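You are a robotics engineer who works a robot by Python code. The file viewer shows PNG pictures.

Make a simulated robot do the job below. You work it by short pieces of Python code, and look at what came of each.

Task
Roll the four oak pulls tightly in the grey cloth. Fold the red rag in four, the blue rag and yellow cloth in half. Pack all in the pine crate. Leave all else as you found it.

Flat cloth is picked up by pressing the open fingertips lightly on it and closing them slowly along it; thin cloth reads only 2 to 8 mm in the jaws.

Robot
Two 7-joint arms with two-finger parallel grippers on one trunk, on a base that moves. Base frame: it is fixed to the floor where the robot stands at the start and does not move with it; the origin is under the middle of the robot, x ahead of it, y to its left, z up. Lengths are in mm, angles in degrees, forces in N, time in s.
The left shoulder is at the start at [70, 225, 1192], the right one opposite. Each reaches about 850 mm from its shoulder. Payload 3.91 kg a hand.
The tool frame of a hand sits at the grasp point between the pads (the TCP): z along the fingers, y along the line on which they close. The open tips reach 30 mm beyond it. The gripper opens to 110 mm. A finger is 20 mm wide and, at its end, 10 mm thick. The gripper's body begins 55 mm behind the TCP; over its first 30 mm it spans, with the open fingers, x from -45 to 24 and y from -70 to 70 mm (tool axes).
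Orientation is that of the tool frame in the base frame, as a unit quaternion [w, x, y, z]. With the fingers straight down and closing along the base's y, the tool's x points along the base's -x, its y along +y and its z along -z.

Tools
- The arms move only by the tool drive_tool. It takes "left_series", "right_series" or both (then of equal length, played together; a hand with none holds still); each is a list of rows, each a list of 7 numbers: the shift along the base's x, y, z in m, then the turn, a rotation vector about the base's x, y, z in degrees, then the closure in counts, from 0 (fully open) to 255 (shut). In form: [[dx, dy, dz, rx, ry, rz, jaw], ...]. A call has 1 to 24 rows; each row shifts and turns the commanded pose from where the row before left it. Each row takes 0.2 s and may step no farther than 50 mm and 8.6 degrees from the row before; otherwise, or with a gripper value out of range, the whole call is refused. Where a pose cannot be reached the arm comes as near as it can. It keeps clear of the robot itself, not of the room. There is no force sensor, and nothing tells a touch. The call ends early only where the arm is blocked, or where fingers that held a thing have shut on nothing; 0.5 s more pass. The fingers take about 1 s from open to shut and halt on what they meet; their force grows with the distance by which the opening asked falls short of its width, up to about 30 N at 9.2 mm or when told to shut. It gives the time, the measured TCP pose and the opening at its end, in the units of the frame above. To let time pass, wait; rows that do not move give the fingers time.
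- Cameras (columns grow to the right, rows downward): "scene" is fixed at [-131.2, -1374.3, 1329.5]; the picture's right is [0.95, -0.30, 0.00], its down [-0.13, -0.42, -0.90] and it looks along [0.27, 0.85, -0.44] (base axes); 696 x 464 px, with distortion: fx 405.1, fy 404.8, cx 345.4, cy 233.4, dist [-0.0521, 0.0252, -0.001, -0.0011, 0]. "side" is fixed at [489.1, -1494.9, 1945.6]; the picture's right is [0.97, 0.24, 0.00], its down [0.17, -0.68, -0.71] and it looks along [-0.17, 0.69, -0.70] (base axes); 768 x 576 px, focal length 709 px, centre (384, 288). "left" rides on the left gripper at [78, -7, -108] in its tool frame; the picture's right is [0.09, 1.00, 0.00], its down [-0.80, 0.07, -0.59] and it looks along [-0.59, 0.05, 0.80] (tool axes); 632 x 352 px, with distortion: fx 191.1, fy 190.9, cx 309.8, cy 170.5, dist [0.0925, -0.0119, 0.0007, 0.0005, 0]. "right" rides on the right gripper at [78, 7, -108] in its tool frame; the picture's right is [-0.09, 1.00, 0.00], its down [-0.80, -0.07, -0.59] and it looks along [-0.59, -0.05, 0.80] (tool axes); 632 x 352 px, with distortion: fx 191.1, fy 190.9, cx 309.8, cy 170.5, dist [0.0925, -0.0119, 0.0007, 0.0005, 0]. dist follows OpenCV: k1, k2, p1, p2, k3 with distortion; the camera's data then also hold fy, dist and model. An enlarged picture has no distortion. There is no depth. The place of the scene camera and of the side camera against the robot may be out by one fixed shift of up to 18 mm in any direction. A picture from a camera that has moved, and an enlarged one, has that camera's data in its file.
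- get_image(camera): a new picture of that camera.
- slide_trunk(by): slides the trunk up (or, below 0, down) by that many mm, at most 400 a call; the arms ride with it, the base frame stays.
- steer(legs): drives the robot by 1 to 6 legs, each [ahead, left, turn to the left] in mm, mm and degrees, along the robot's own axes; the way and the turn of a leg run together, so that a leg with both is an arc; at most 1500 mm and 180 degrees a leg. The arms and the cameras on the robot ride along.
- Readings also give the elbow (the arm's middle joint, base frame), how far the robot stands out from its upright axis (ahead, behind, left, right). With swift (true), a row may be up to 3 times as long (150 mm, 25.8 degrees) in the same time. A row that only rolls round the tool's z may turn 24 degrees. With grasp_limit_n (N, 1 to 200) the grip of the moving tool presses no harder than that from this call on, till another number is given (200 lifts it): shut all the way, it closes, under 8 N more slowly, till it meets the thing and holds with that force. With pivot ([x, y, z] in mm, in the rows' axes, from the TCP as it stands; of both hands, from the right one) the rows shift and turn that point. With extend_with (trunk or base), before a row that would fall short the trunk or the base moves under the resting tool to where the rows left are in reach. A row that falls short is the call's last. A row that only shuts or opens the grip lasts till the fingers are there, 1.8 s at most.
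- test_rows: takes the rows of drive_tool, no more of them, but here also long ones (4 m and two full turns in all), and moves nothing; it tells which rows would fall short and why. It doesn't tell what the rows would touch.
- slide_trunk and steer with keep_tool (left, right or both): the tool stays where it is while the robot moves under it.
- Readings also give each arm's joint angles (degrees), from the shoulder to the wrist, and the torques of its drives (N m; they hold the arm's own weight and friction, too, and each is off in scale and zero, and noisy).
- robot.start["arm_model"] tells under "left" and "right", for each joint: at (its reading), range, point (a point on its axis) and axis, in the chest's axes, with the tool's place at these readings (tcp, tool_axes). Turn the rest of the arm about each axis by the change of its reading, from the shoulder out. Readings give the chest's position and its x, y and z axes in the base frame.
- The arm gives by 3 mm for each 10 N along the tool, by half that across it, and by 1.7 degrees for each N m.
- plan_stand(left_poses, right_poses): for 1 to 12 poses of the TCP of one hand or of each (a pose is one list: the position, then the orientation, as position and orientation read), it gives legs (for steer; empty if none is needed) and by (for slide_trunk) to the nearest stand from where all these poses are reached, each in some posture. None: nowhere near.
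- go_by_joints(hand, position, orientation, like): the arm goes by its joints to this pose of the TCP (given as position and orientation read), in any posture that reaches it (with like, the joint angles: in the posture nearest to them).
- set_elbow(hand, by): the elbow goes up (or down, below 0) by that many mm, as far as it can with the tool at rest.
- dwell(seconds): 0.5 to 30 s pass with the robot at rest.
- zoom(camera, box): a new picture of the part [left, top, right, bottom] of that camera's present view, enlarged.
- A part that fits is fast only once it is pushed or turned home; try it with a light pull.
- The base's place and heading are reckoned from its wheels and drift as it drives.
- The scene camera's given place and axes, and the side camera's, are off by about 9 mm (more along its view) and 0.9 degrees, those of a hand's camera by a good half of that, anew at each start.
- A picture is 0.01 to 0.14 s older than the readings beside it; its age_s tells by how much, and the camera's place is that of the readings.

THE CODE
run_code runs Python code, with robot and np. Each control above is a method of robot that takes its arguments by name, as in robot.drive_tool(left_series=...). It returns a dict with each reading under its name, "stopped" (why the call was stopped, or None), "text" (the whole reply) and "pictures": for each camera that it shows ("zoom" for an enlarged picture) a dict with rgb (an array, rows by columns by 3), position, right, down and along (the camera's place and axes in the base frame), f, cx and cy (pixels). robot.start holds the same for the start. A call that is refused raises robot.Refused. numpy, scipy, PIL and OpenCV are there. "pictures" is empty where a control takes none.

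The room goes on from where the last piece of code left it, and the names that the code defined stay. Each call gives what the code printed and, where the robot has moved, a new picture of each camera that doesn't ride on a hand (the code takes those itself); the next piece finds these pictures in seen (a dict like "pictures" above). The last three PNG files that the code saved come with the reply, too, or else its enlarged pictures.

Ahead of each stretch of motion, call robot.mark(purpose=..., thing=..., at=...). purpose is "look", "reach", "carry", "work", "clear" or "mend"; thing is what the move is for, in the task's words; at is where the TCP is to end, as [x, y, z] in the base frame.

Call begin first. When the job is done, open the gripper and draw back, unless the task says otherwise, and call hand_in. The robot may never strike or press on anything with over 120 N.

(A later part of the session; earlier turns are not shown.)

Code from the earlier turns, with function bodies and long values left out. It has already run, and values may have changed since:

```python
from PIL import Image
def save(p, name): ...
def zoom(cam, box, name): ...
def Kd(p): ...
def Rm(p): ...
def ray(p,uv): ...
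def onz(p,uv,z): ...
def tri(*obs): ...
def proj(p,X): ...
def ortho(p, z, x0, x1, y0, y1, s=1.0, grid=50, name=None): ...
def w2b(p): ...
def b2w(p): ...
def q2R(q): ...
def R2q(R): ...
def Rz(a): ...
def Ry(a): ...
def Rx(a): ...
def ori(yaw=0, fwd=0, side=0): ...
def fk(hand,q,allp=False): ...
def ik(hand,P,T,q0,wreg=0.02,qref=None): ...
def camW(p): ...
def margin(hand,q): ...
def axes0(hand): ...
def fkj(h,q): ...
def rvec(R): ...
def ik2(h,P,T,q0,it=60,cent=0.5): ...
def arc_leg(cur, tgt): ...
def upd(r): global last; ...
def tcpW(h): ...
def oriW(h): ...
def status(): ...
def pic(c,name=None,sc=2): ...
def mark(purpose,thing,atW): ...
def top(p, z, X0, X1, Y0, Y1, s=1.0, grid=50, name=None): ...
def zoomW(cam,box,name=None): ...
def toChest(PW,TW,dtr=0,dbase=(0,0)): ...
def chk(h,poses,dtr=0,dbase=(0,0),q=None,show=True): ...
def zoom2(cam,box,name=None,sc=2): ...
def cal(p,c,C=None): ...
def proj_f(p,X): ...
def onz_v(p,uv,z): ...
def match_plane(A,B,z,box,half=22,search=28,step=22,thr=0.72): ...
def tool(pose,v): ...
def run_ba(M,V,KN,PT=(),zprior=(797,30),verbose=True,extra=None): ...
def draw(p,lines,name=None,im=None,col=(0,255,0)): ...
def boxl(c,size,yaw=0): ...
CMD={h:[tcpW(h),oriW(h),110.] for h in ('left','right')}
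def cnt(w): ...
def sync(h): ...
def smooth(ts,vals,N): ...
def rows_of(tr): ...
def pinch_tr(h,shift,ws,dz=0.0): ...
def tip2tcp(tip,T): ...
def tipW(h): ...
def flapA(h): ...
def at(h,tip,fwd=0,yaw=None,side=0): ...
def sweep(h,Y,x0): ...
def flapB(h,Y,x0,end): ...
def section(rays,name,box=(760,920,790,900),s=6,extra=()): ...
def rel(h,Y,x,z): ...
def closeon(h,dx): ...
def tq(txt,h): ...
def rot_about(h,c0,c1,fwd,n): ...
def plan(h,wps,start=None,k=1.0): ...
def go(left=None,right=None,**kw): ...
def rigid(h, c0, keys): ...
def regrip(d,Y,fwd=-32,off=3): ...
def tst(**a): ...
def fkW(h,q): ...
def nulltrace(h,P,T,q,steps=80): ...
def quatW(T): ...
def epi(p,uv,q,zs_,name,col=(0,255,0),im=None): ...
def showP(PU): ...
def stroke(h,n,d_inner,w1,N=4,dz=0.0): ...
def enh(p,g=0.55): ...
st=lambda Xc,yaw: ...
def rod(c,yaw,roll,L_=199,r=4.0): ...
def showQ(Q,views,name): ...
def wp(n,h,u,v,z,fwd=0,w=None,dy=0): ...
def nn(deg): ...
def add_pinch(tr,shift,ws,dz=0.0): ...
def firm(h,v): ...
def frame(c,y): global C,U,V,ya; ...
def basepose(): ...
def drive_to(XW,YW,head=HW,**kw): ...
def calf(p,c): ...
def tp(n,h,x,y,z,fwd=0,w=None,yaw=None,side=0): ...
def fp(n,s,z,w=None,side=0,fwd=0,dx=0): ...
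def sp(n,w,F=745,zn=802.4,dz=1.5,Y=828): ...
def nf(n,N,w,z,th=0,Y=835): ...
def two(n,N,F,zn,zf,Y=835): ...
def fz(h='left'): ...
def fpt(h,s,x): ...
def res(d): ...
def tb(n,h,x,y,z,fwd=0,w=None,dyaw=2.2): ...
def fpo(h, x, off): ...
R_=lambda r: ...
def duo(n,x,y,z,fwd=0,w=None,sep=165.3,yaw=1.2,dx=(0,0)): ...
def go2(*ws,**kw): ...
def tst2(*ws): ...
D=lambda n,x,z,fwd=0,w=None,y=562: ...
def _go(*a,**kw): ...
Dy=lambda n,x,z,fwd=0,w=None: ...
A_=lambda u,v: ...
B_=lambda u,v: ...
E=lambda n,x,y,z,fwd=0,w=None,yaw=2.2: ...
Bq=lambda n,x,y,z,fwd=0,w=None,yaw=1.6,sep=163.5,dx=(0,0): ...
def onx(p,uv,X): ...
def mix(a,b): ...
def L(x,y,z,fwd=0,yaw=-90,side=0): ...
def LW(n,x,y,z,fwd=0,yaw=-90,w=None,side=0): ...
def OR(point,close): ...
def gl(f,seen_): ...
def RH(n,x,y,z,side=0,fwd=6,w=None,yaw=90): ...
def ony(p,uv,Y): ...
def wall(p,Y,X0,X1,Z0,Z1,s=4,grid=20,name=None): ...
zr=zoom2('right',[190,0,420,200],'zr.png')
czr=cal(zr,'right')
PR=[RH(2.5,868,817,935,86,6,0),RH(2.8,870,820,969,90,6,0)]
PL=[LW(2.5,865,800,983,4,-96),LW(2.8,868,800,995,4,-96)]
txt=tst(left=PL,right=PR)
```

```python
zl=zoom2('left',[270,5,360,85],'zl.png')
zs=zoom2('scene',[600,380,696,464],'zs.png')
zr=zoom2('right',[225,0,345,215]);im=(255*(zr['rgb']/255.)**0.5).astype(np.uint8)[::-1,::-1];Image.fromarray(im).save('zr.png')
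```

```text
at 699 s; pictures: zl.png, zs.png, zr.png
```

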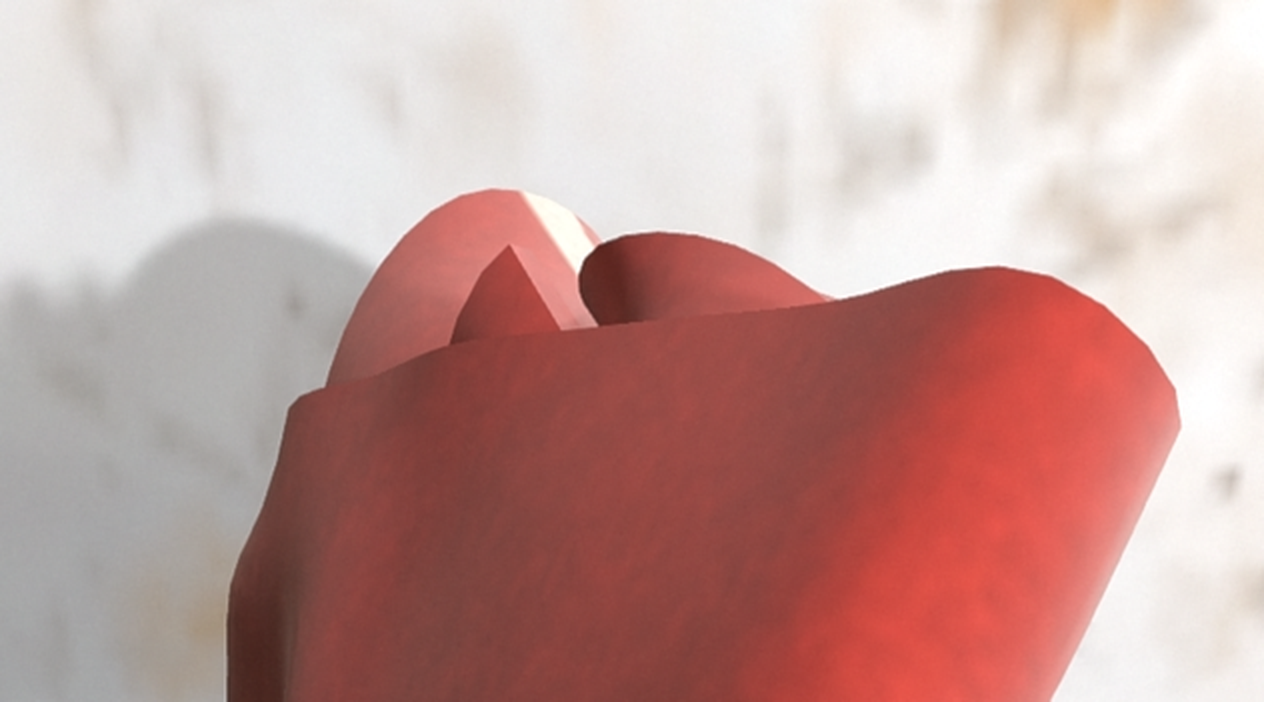

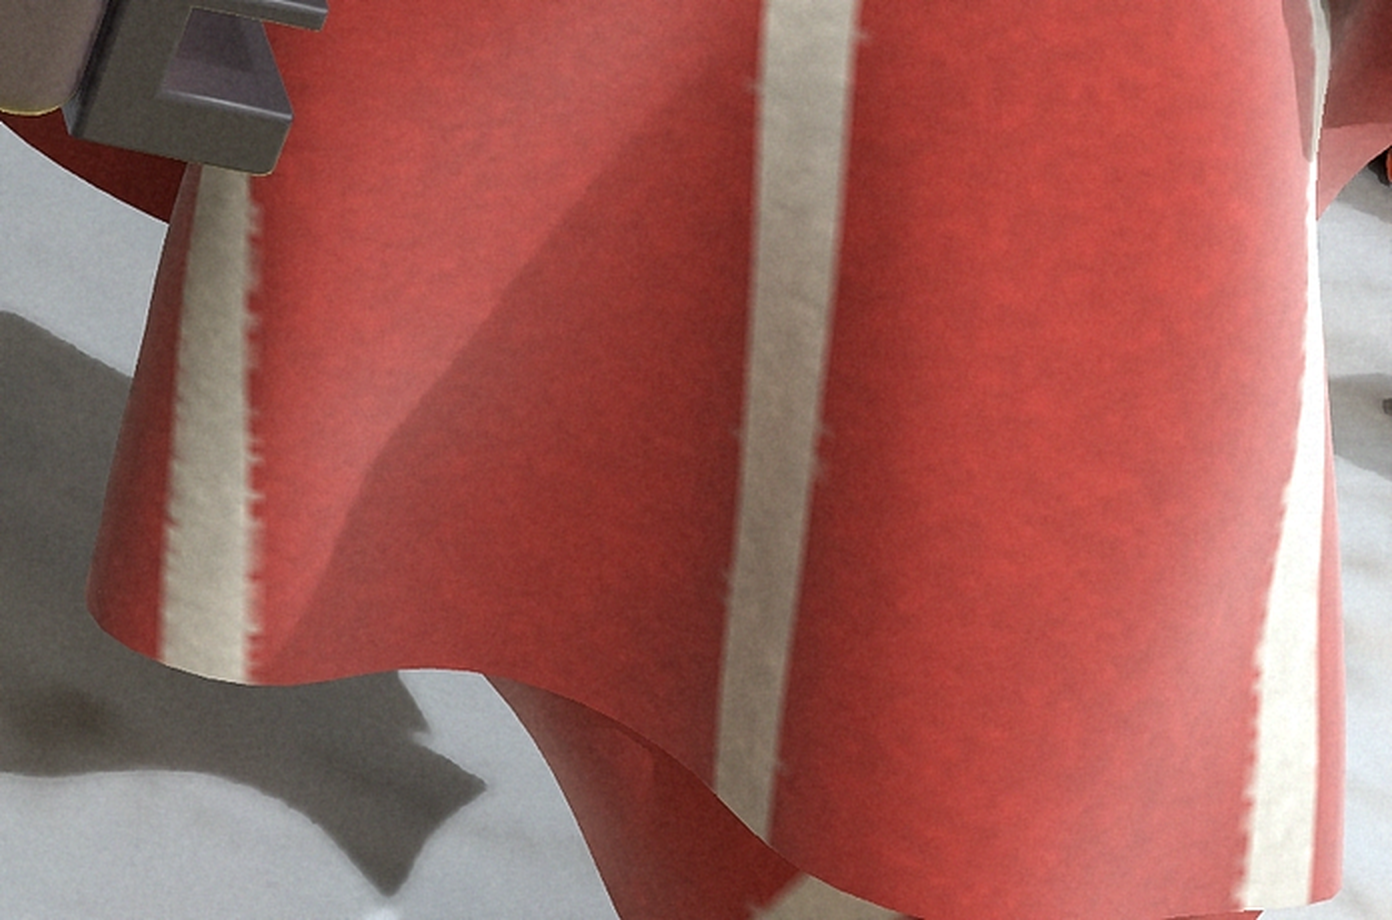

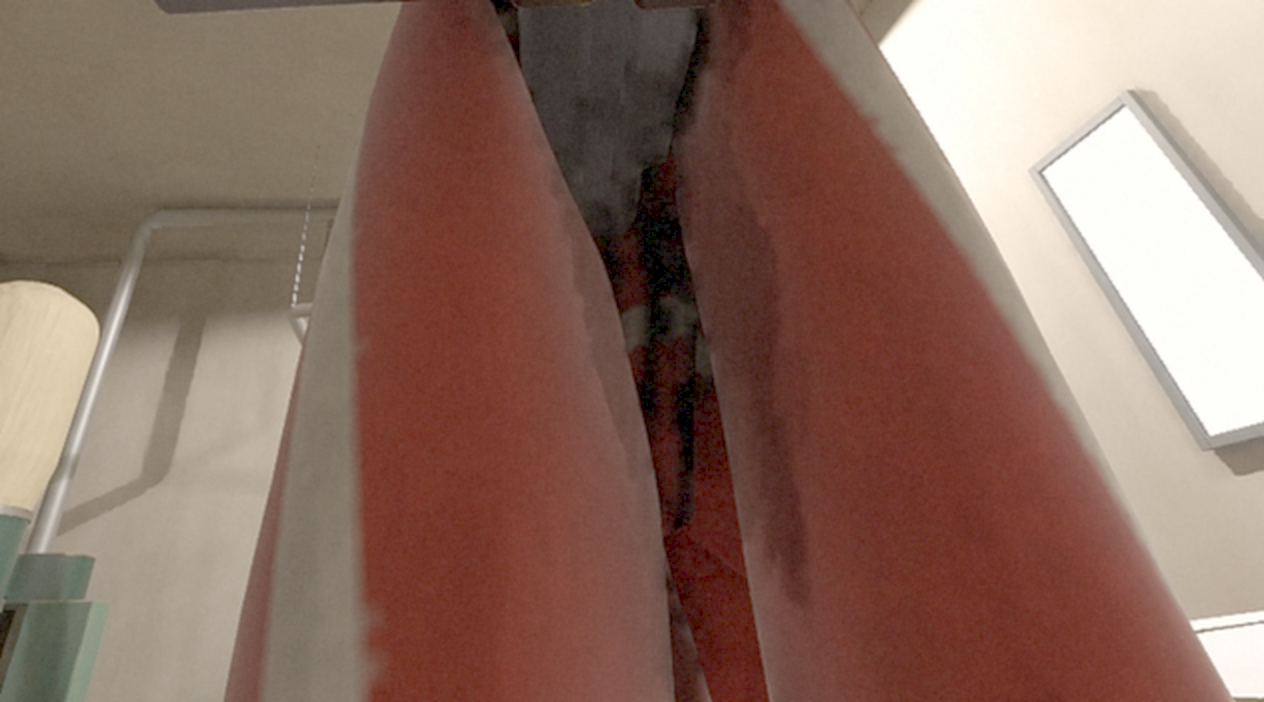

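```python
sc=calf(pic('scene'),'scene')
def proj(p,Pw):
    K,d=Kd(p);c=(np.array(Pw,float)-np.array(p['position']))@Rm(p).T;a=c[0]/c[2];b=c[1]/c[2];r2=a*a+b*b;k=1+d[0]*r2+d[1]*r2*r2
    return np.round([a*k*K[0,0]+K[0,2],b*k*K[1,1]+K[1,2]])
for dx,dy,dz in ((0,0,0),(0,0,60),(20,-100,0),(20,-100,60),(30,-130,60)):
    print((dx,dy,dz),[proj(sc,np.array(v)+[dx,dy,dz]).tolist() for v in ((880,810,803),(920,850,830),(890,885,930))])
for dx,dy in ((20,-100),(30,-130),(40,-130)):
    chk('left',[L(868+dx,800+dy,995,4,-96)]);chk('right',[RH(1,870+dx,820+dy,969,90)[1:3]])
    print(tst(left=[LW(4,868+dx,800+dy,995,4,-96)],right=[RH(4,870+dx,820+dy,969,90)]))
```

```text
(0, 0, 0) [[619.0, 458.0], [675.0, 478.0], [724.0, 405.0]]
(0, 0, 60) [[633.0, 428.0], [693.0, 446.0], [746.0, 367.0]]
(20, -100, 0) [[547.0, 460.0], [594.0, 481.0], [640.0, 407.0]]
(20, -100, 60) [[557.0, 430.0], [608.0, 448.0], [657.0, 369.0]]
(30, -130, 60) [[535.0, 434.0], [584.0, 452.0], [632.0, 372.0]]
left [ 886.  700. 1025.] err 0 worst 0 margin 5 [  95.   65. -107.  138.  -79.  -11.   64.] elbow [211. 492.   7.]
right [887. 690. 969.] err 0 worst 0 margin 43 [ 27.  20. -85.  91.   3.  16.  29.] elbow [ 198. -307. -256.]
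every row is in reach
left [ 896.  670. 1025.] err 0 worst 0 margin 8 [  99.   56. -111.  136.  -76.  -10.   71.] elbow [249. 466.  22.]
right [897. 660. 969.] err 0 worst 0 margin 48 [ 27.  25. -85.  93.   2.  18.  30.] elbow [ 197. -331. -247.]
every row is in reach
left [ 906.  670. 1025.] err 0 worst 0 margin 8 [  99.   55. -111.  134.  -76.   -9.   70.] elbow [252. 463.  23.]
right [907. 660. 969.] err 0 worst 0 margin 47 [ 28.  24. -84.  92.   2.  19.  31.] elbow [ 202. -329. -245.]
every row is in reach
at 699 s; pictures: scene, side
```

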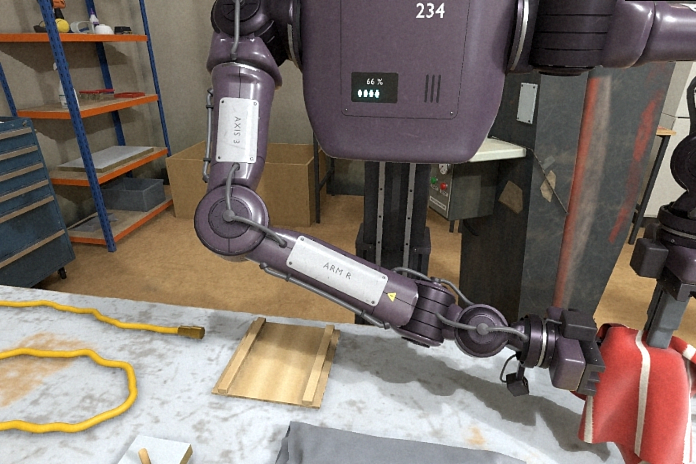

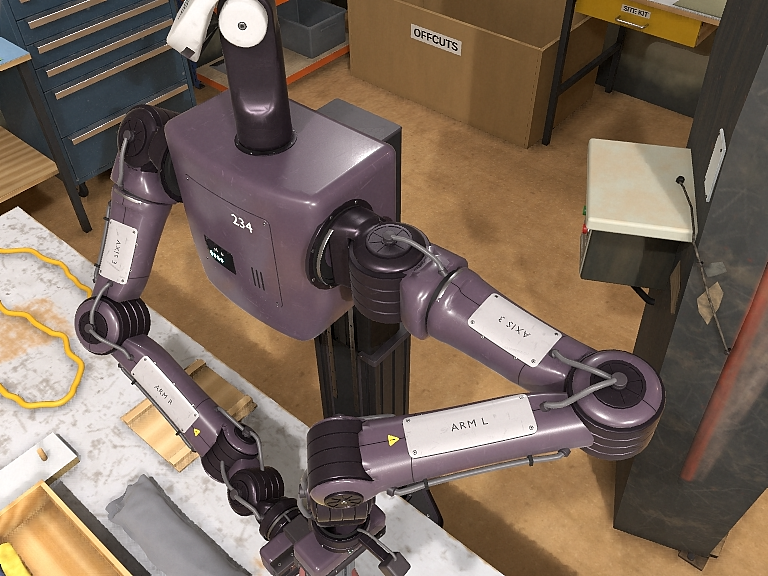

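```python
z0={h:tcpW(h).copy() for h in('left','right')}
mark('carry','red rag',L(888,700,1060,4,-96)[0])
upd(robot.slide_trunk(by=65))
for h in z0: print(h,np.round(tcpW(h)-z0[h],1));CMD[h][0]=CMD[h][0]+[0,0,65]
PL=[LW(4,889,700,1060,4,-96)];PR=[RH(4,891,720,1034,90)]
txt=tst(left=PL,right=PR);print(txt);assert txt.startswith('every row')
go(left=PL,right=PR)
zl=zoom2('left',[220,0,420,200],'zl.png')
zs=zoom2('scene',[480,270,696,464],'zs.png')
```

```text
left [ 0.  -0.1 64.2]
right [ 0.  -0.1 64.5]
every row is in reach
left t 702.1 [ 886.8  700.2 1090.7] off [-0.2  0.2  0.8] rot [-0.1 -0.2  0.1] w 2.0 q [94, 67, -106, 139, -79, -12, 64] tq [10.19, 0.36, 6.94, 0.97, 0.08, -0.09, -0.01]
right t 702.1 [ 887.5  690.8 1033.2] off [-0.4  0.6 -0.8] rot [-0.1 -0.1 -0.1] w 0.0 q [42, 18, -106, 90, 22, 12, 43] tq [14.55, -2.85, 6.57, 9.67, 1.85, 1.06, -0.02]
at 704 s; pictures: scene, side, zl.png, zs.png
```

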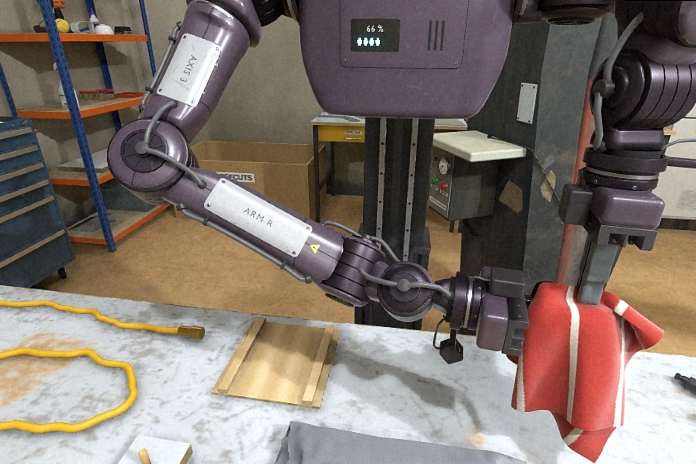

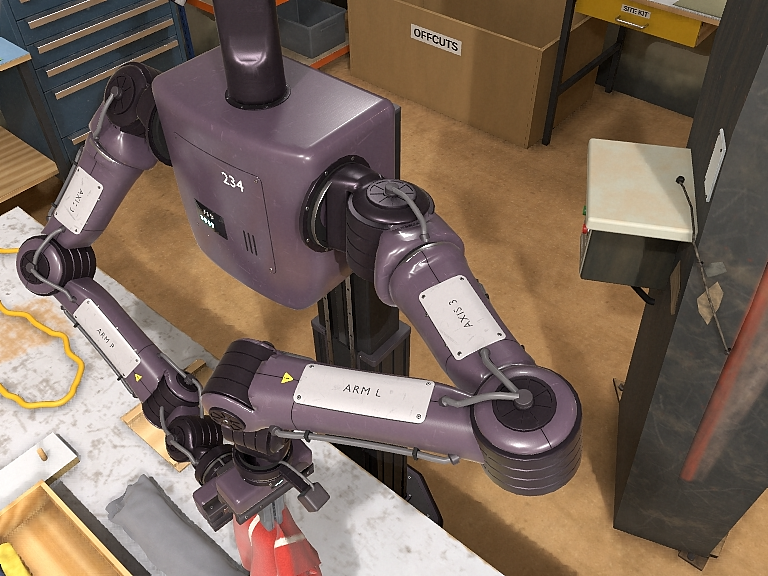

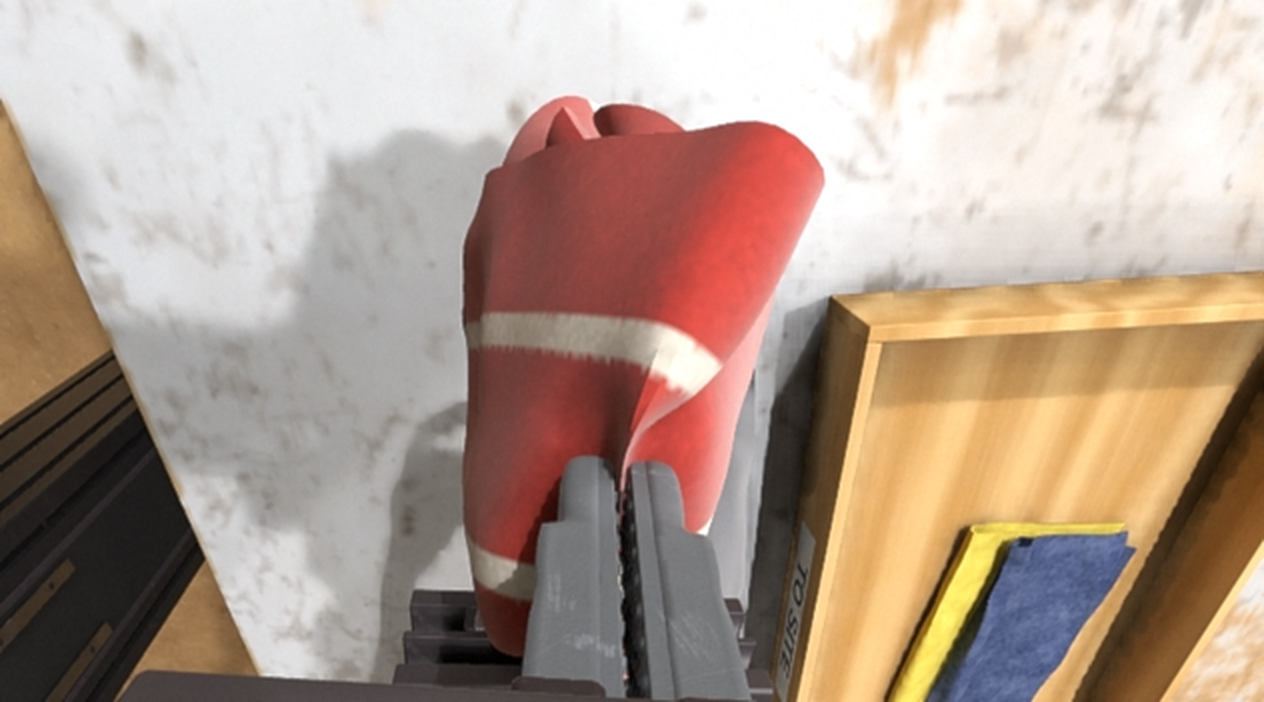

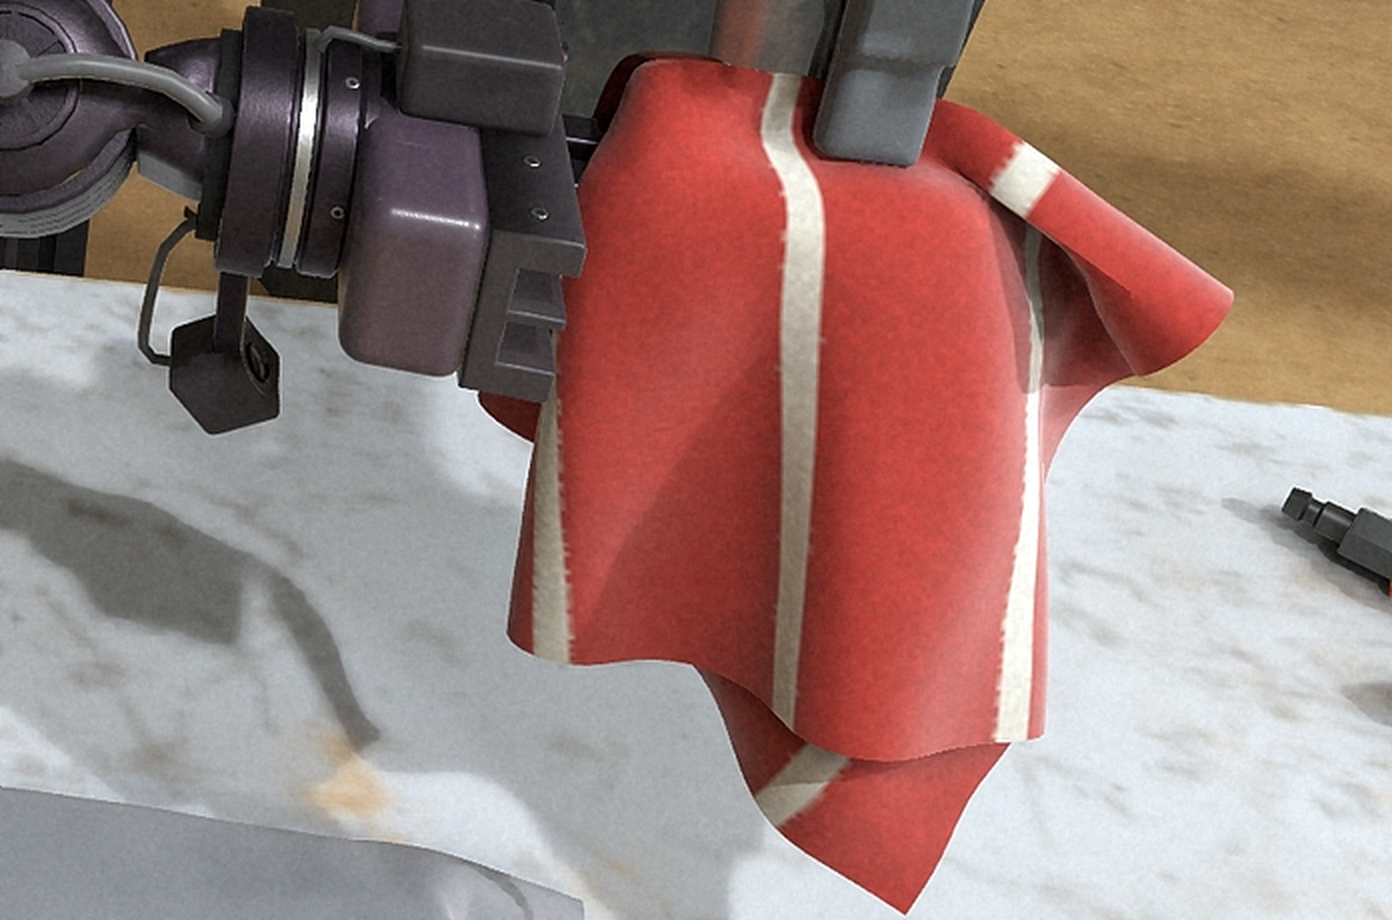

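```python
cs=calf(zs,'scene')
for nm,uv in dict(innercorner=(906,913),innerstripe=(768,810),hem1=(785,728),hem2=(1015,740),hem0=(553,662),P=(635,65),spineend=(1232,295),tip=(868,160)).items():
    print(nm,[np.round(onx(cs,uv,X)).tolist() for X in (880,900,920)])
zd=zoom2('side',[220,490,340,576],'zd.png')
zl=zoom2('left',[270,5,360,85],'zl.png')
pr=pic('right','s_right.png')
```

```text
innercorner [[880.0, 784.0, 783.0], [900.0, 770.0, 809.0], [920.0, 757.0, 834.0]]
innerstripe [[880.0, 738.0, 818.0], [900.0, 726.0, 842.0], [920.0, 715.0, 866.0]]
hem1 [[880.0, 735.0, 852.0], [900.0, 723.0, 875.0], [920.0, 712.0, 897.0]]
hem2 [[880.0, 793.0, 860.0], [900.0, 779.0, 882.0], [920.0, 765.0, 904.0]]
hem0 [[880.0, 669.0, 866.0], [900.0, 661.0, 887.0], [920.0, 653.0, 909.0]]
P [[880.0, 652.0, 1068.0], [900.0, 644.0, 1080.0], [920.0, 637.0, 1092.0]]
spineend [[880.0, 799.0, 1019.0], [900.0, 784.0, 1033.0], [920.0, 770.0, 1047.0]]
tip [[880.0, 709.0, 1047.0], [900.0, 700.0, 1060.0], [920.0, 690.0, 1073.0]]
at 704 s; pictures: zd.png, zl.png, s_right.png
```

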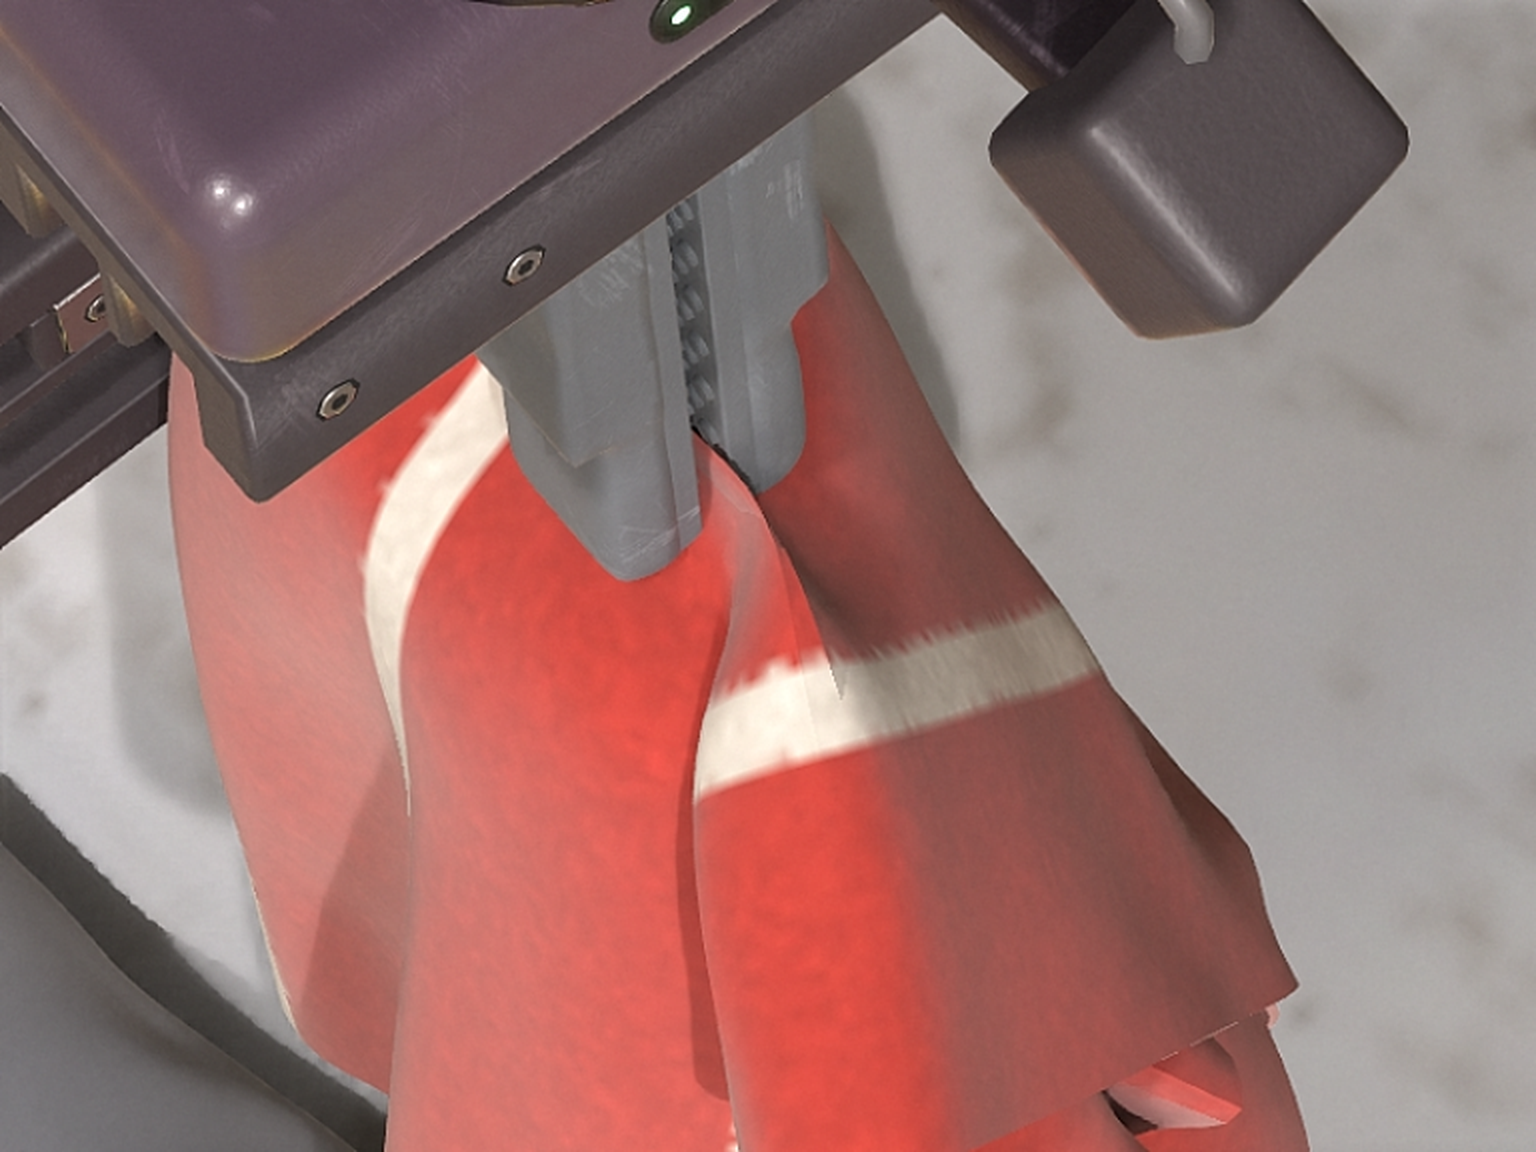

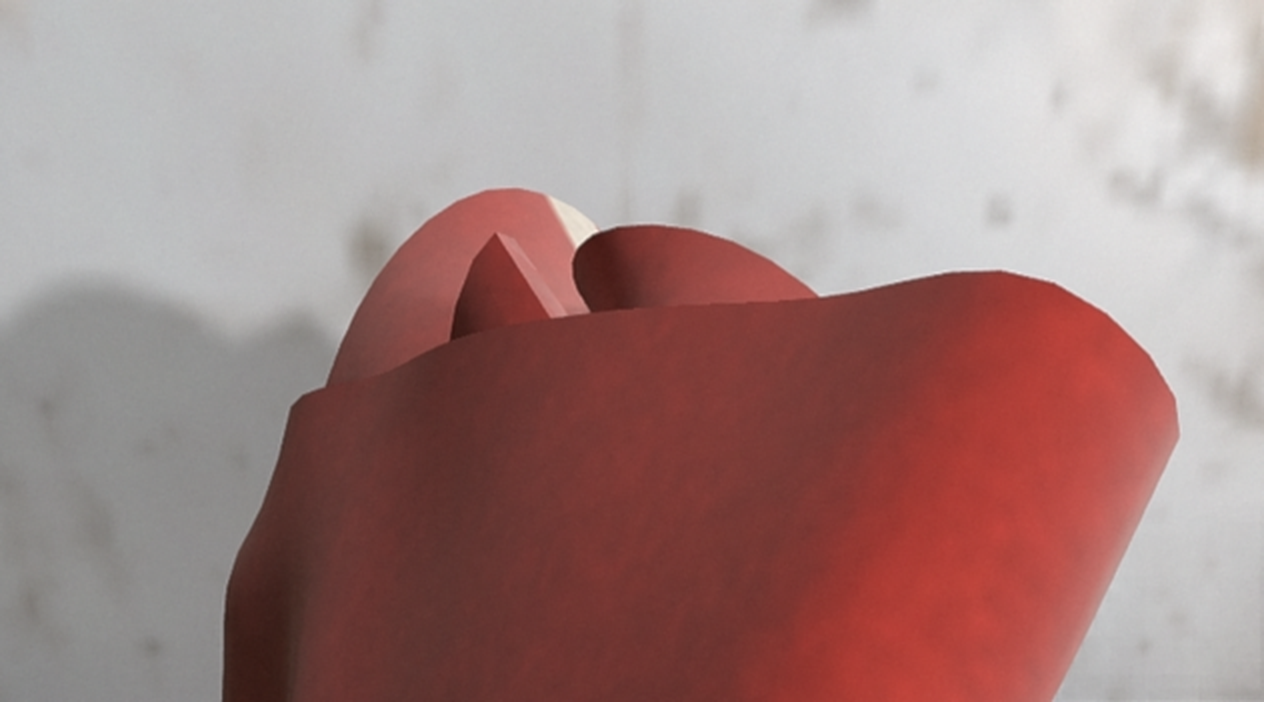

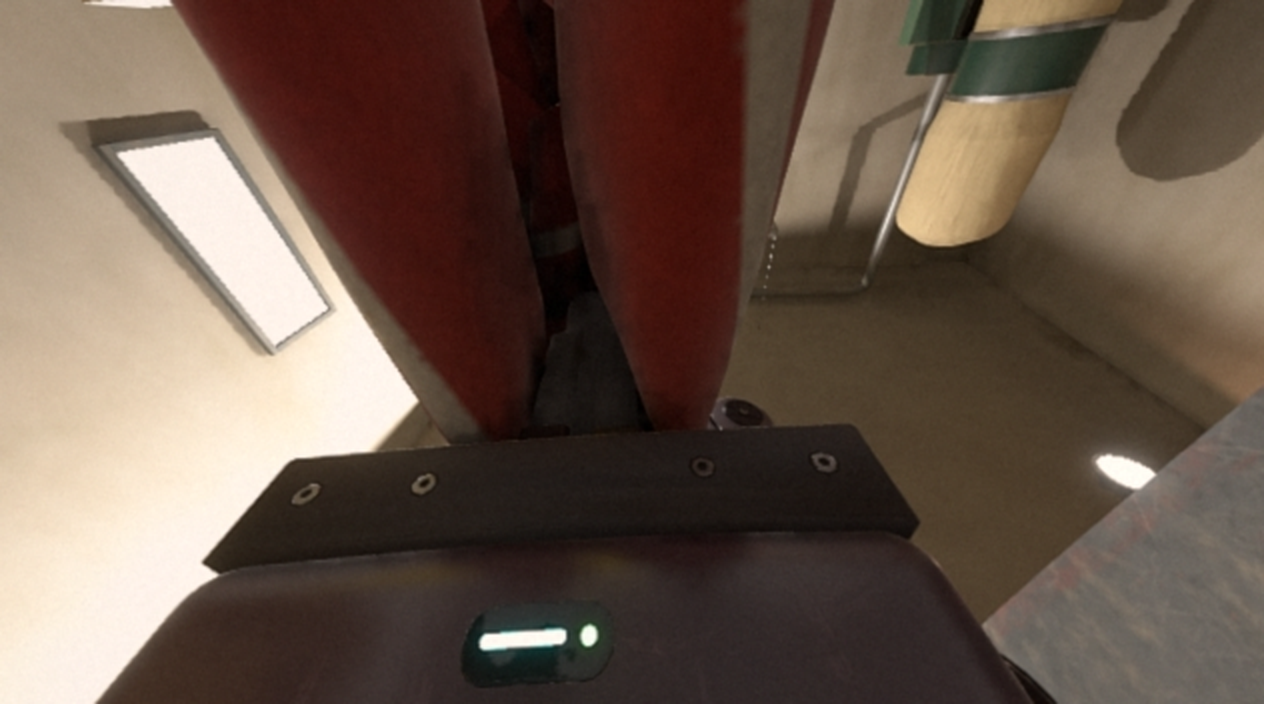

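```python
mark('mend','red rag',L(892,738,1062,4,-96)[0])
PL=[LW(2,889,700,1057,4,-96,0),LW(3,889,701,1058,4,-96,45),LW(2,889,704,1066,4,-96,66)]
PR=[RH(2,891,722,1036,96),RH(3,891,722,1036,97),RH(2,891,722,1036,97)]
txt=tst(left=PL,right=PR);print(txt);assert txt.startswith('every row')
go(left=PL,right=PR)
zl=zoom2('left',[220,0,420,200],'zl.png')
zs=zoom2('scene',[480,270,696,464],'zs.png')
zd=zoom2('side',[220,490,340,576],'zd.png')
```

```text
every row is in reach
left t 705.4 [ 886.5  704.8 1096.7] off [-0.4  0.8  0.8] rot [-0.3  0.1  0. ] w 66.0 q [99, 68, -110, 140, -78, -10, 63] tq [10.42, -0.19, 7.36, 0.85, 0.02, -0.09, 0.05]
right t 705.4 [ 888.3  693.6 1032.2] off [ 0.5  1.2 -0.2] rot [-0.4  0.1  0.1] w 0.0 q [38, 16, -105, 84, 26, 21, 44] tq [13.61, -2.72, 5.72, 9.95, 1.82, 1.05, -0.01]
at 707 s; pictures: scene, side, zl.png, zs.png, zd.png
```

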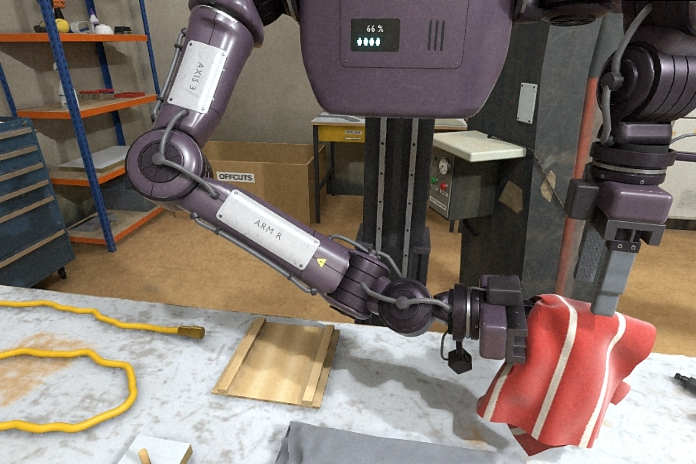

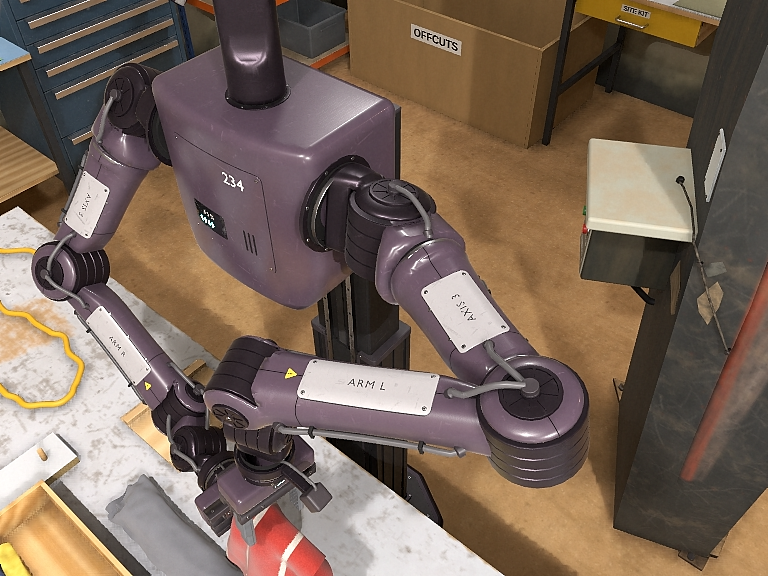

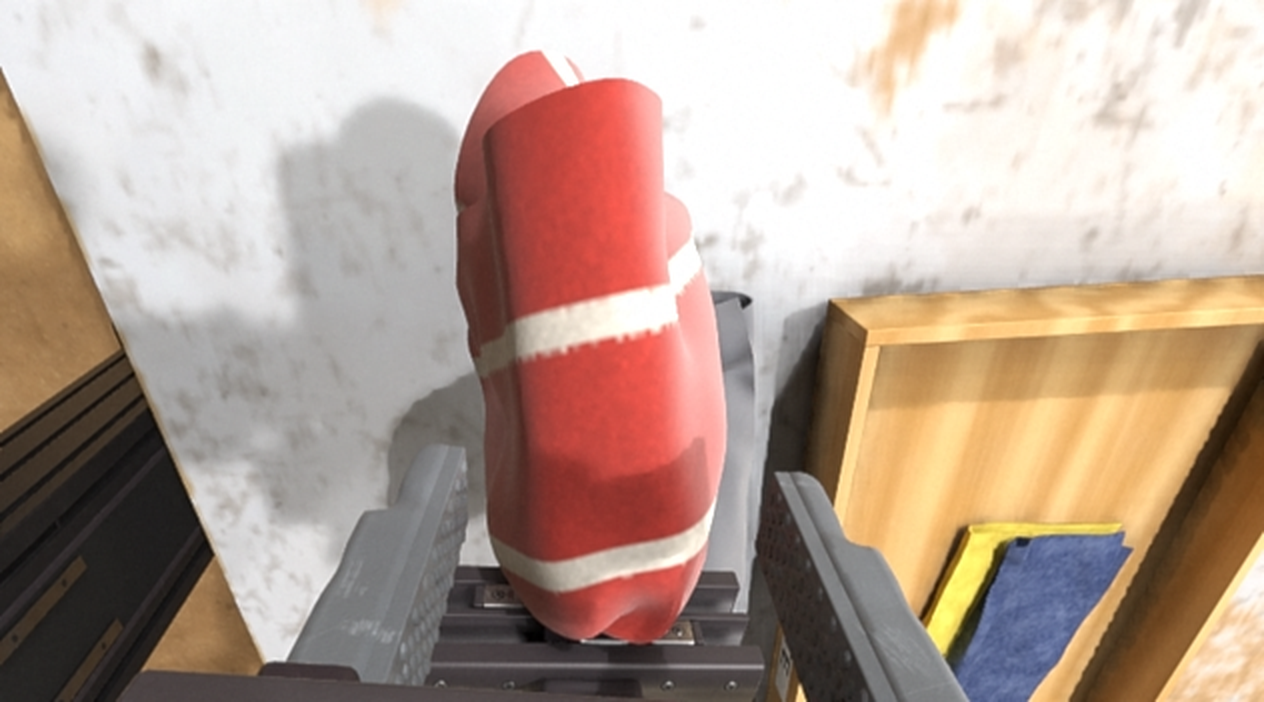

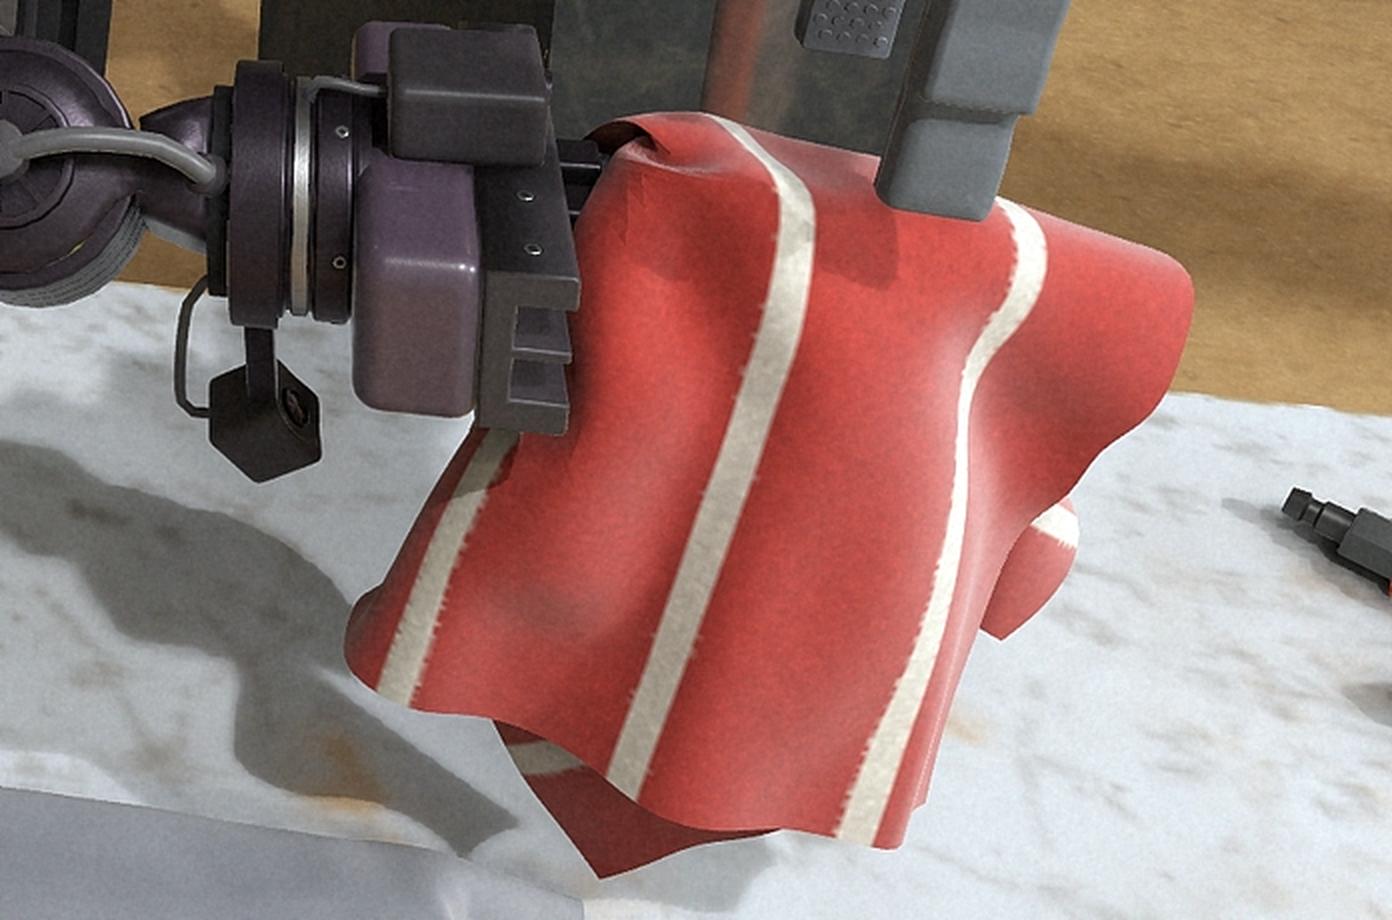

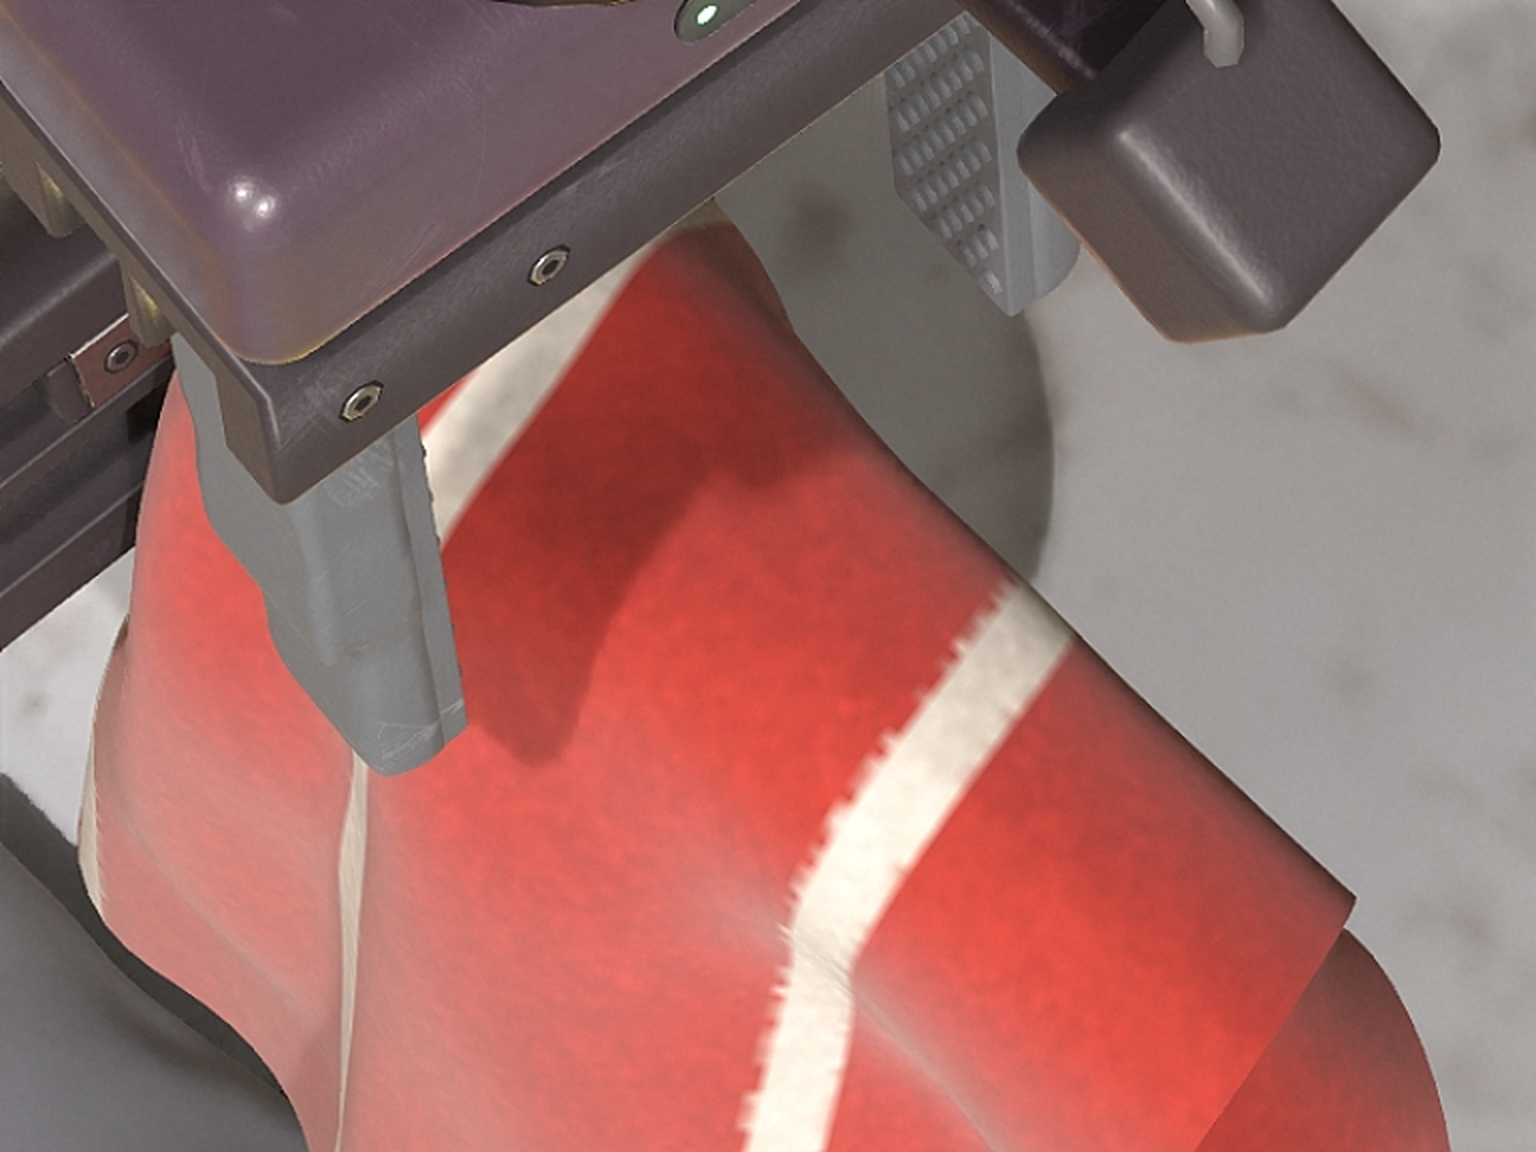

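```python
cs=calf(zs,'scene');czl=cal(zl,'left')
for nm,uv in dict(innercorner=(602,878),L1corner=(922,803),nearcorner=(1001,640),nearstripe=(1070,530),hem1=(625,788),hem2=(858,840),hem0=(397,700),P=(650,135),spineend=(1185,265)).items():
    print(nm,[np.round(onx(cs,uv,X)).tolist() for X in (860,880,900,920,940)])
print('near lobe stripe',tri((cs,(1076,530)),(czl,(555,55))))
print('spine end',tri((cs,(1185,265)),(czl,(600,80))))
zs2=zoom2('scene',[570,320,680,464],'zs.png')
zd=zoom2('side',[270,540,350,576],'zd.png')
zr=zoom2('right',[205,0,365,215]);im=(255*(zr['rgb']/255.)**0.5).astype(np.uint8)[::-1,::-1];Image.fromarray(im).save('zr.png')
```

```text
innercorner [[860.0, 708.0, 752.0], [880.0, 699.0, 778.0], [900.0, 689.0, 804.0], [920.0, 680.0, 829.0], [940.0, 671.0, 855.0]]
L1corner [[860.0, 790.0, 807.0], [880.0, 776.0, 830.0], [900.0, 763.0, 853.0], [920.0, 750.0, 877.0], [940.0, 737.0, 900.0]]
nearcorner [[860.0, 793.0, 877.0], [880.0, 780.0, 897.0], [900.0, 766.0, 917.0], [920.0, 753.0, 937.0], [940.0, 740.0, 957.0]]
nearstripe [[860.0, 799.0, 921.0], [880.0, 785.0, 939.0], [900.0, 772.0, 957.0], [920.0, 758.0, 975.0], [940.0, 744.0, 993.0]]
hem1 [[860.0, 707.0, 795.0], [880.0, 698.0, 819.0], [900.0, 688.0, 842.0], [920.0, 679.0, 866.0], [940.0, 670.0, 890.0]]
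hem2 [[860.0, 776.0, 787.0], [880.0, 764.0, 811.0], [900.0, 751.0, 835.0], [920.0, 739.0, 859.0], [940.0, 726.0, 884.0]]
hem0 [[860.0, 635.0, 819.0], [880.0, 629.0, 842.0], [900.0, 623.0, 864.0], [920.0, 617.0, 887.0], [940.0, 611.0, 910.0]]
P [[860.0, 666.0, 1036.0], [880.0, 659.0, 1049.0], [900.0, 651.0, 1061.0], [920.0, 644.0, 1074.0], [940.0, 636.0, 1087.0]]
spineend [[860.0, 800.0, 1012.0], [880.0, 786.0, 1026.0], [900.0, 772.0, 1040.0], [920.0, 759.0, 1054.0], [940.0, 745.0, 1068.0]]
near lobe stripe (array([883.14009215, 783.64127307, 941.96364425]), [0.5676234809768176, 0.5676234809769015])
spine end (array([ 889.52790263,  779.27189605, 1032.62002778]), [0.26285901299316405, 0.2628590129932659])
at 707 s; pictures: zs.png, zd.png, zr.png
```

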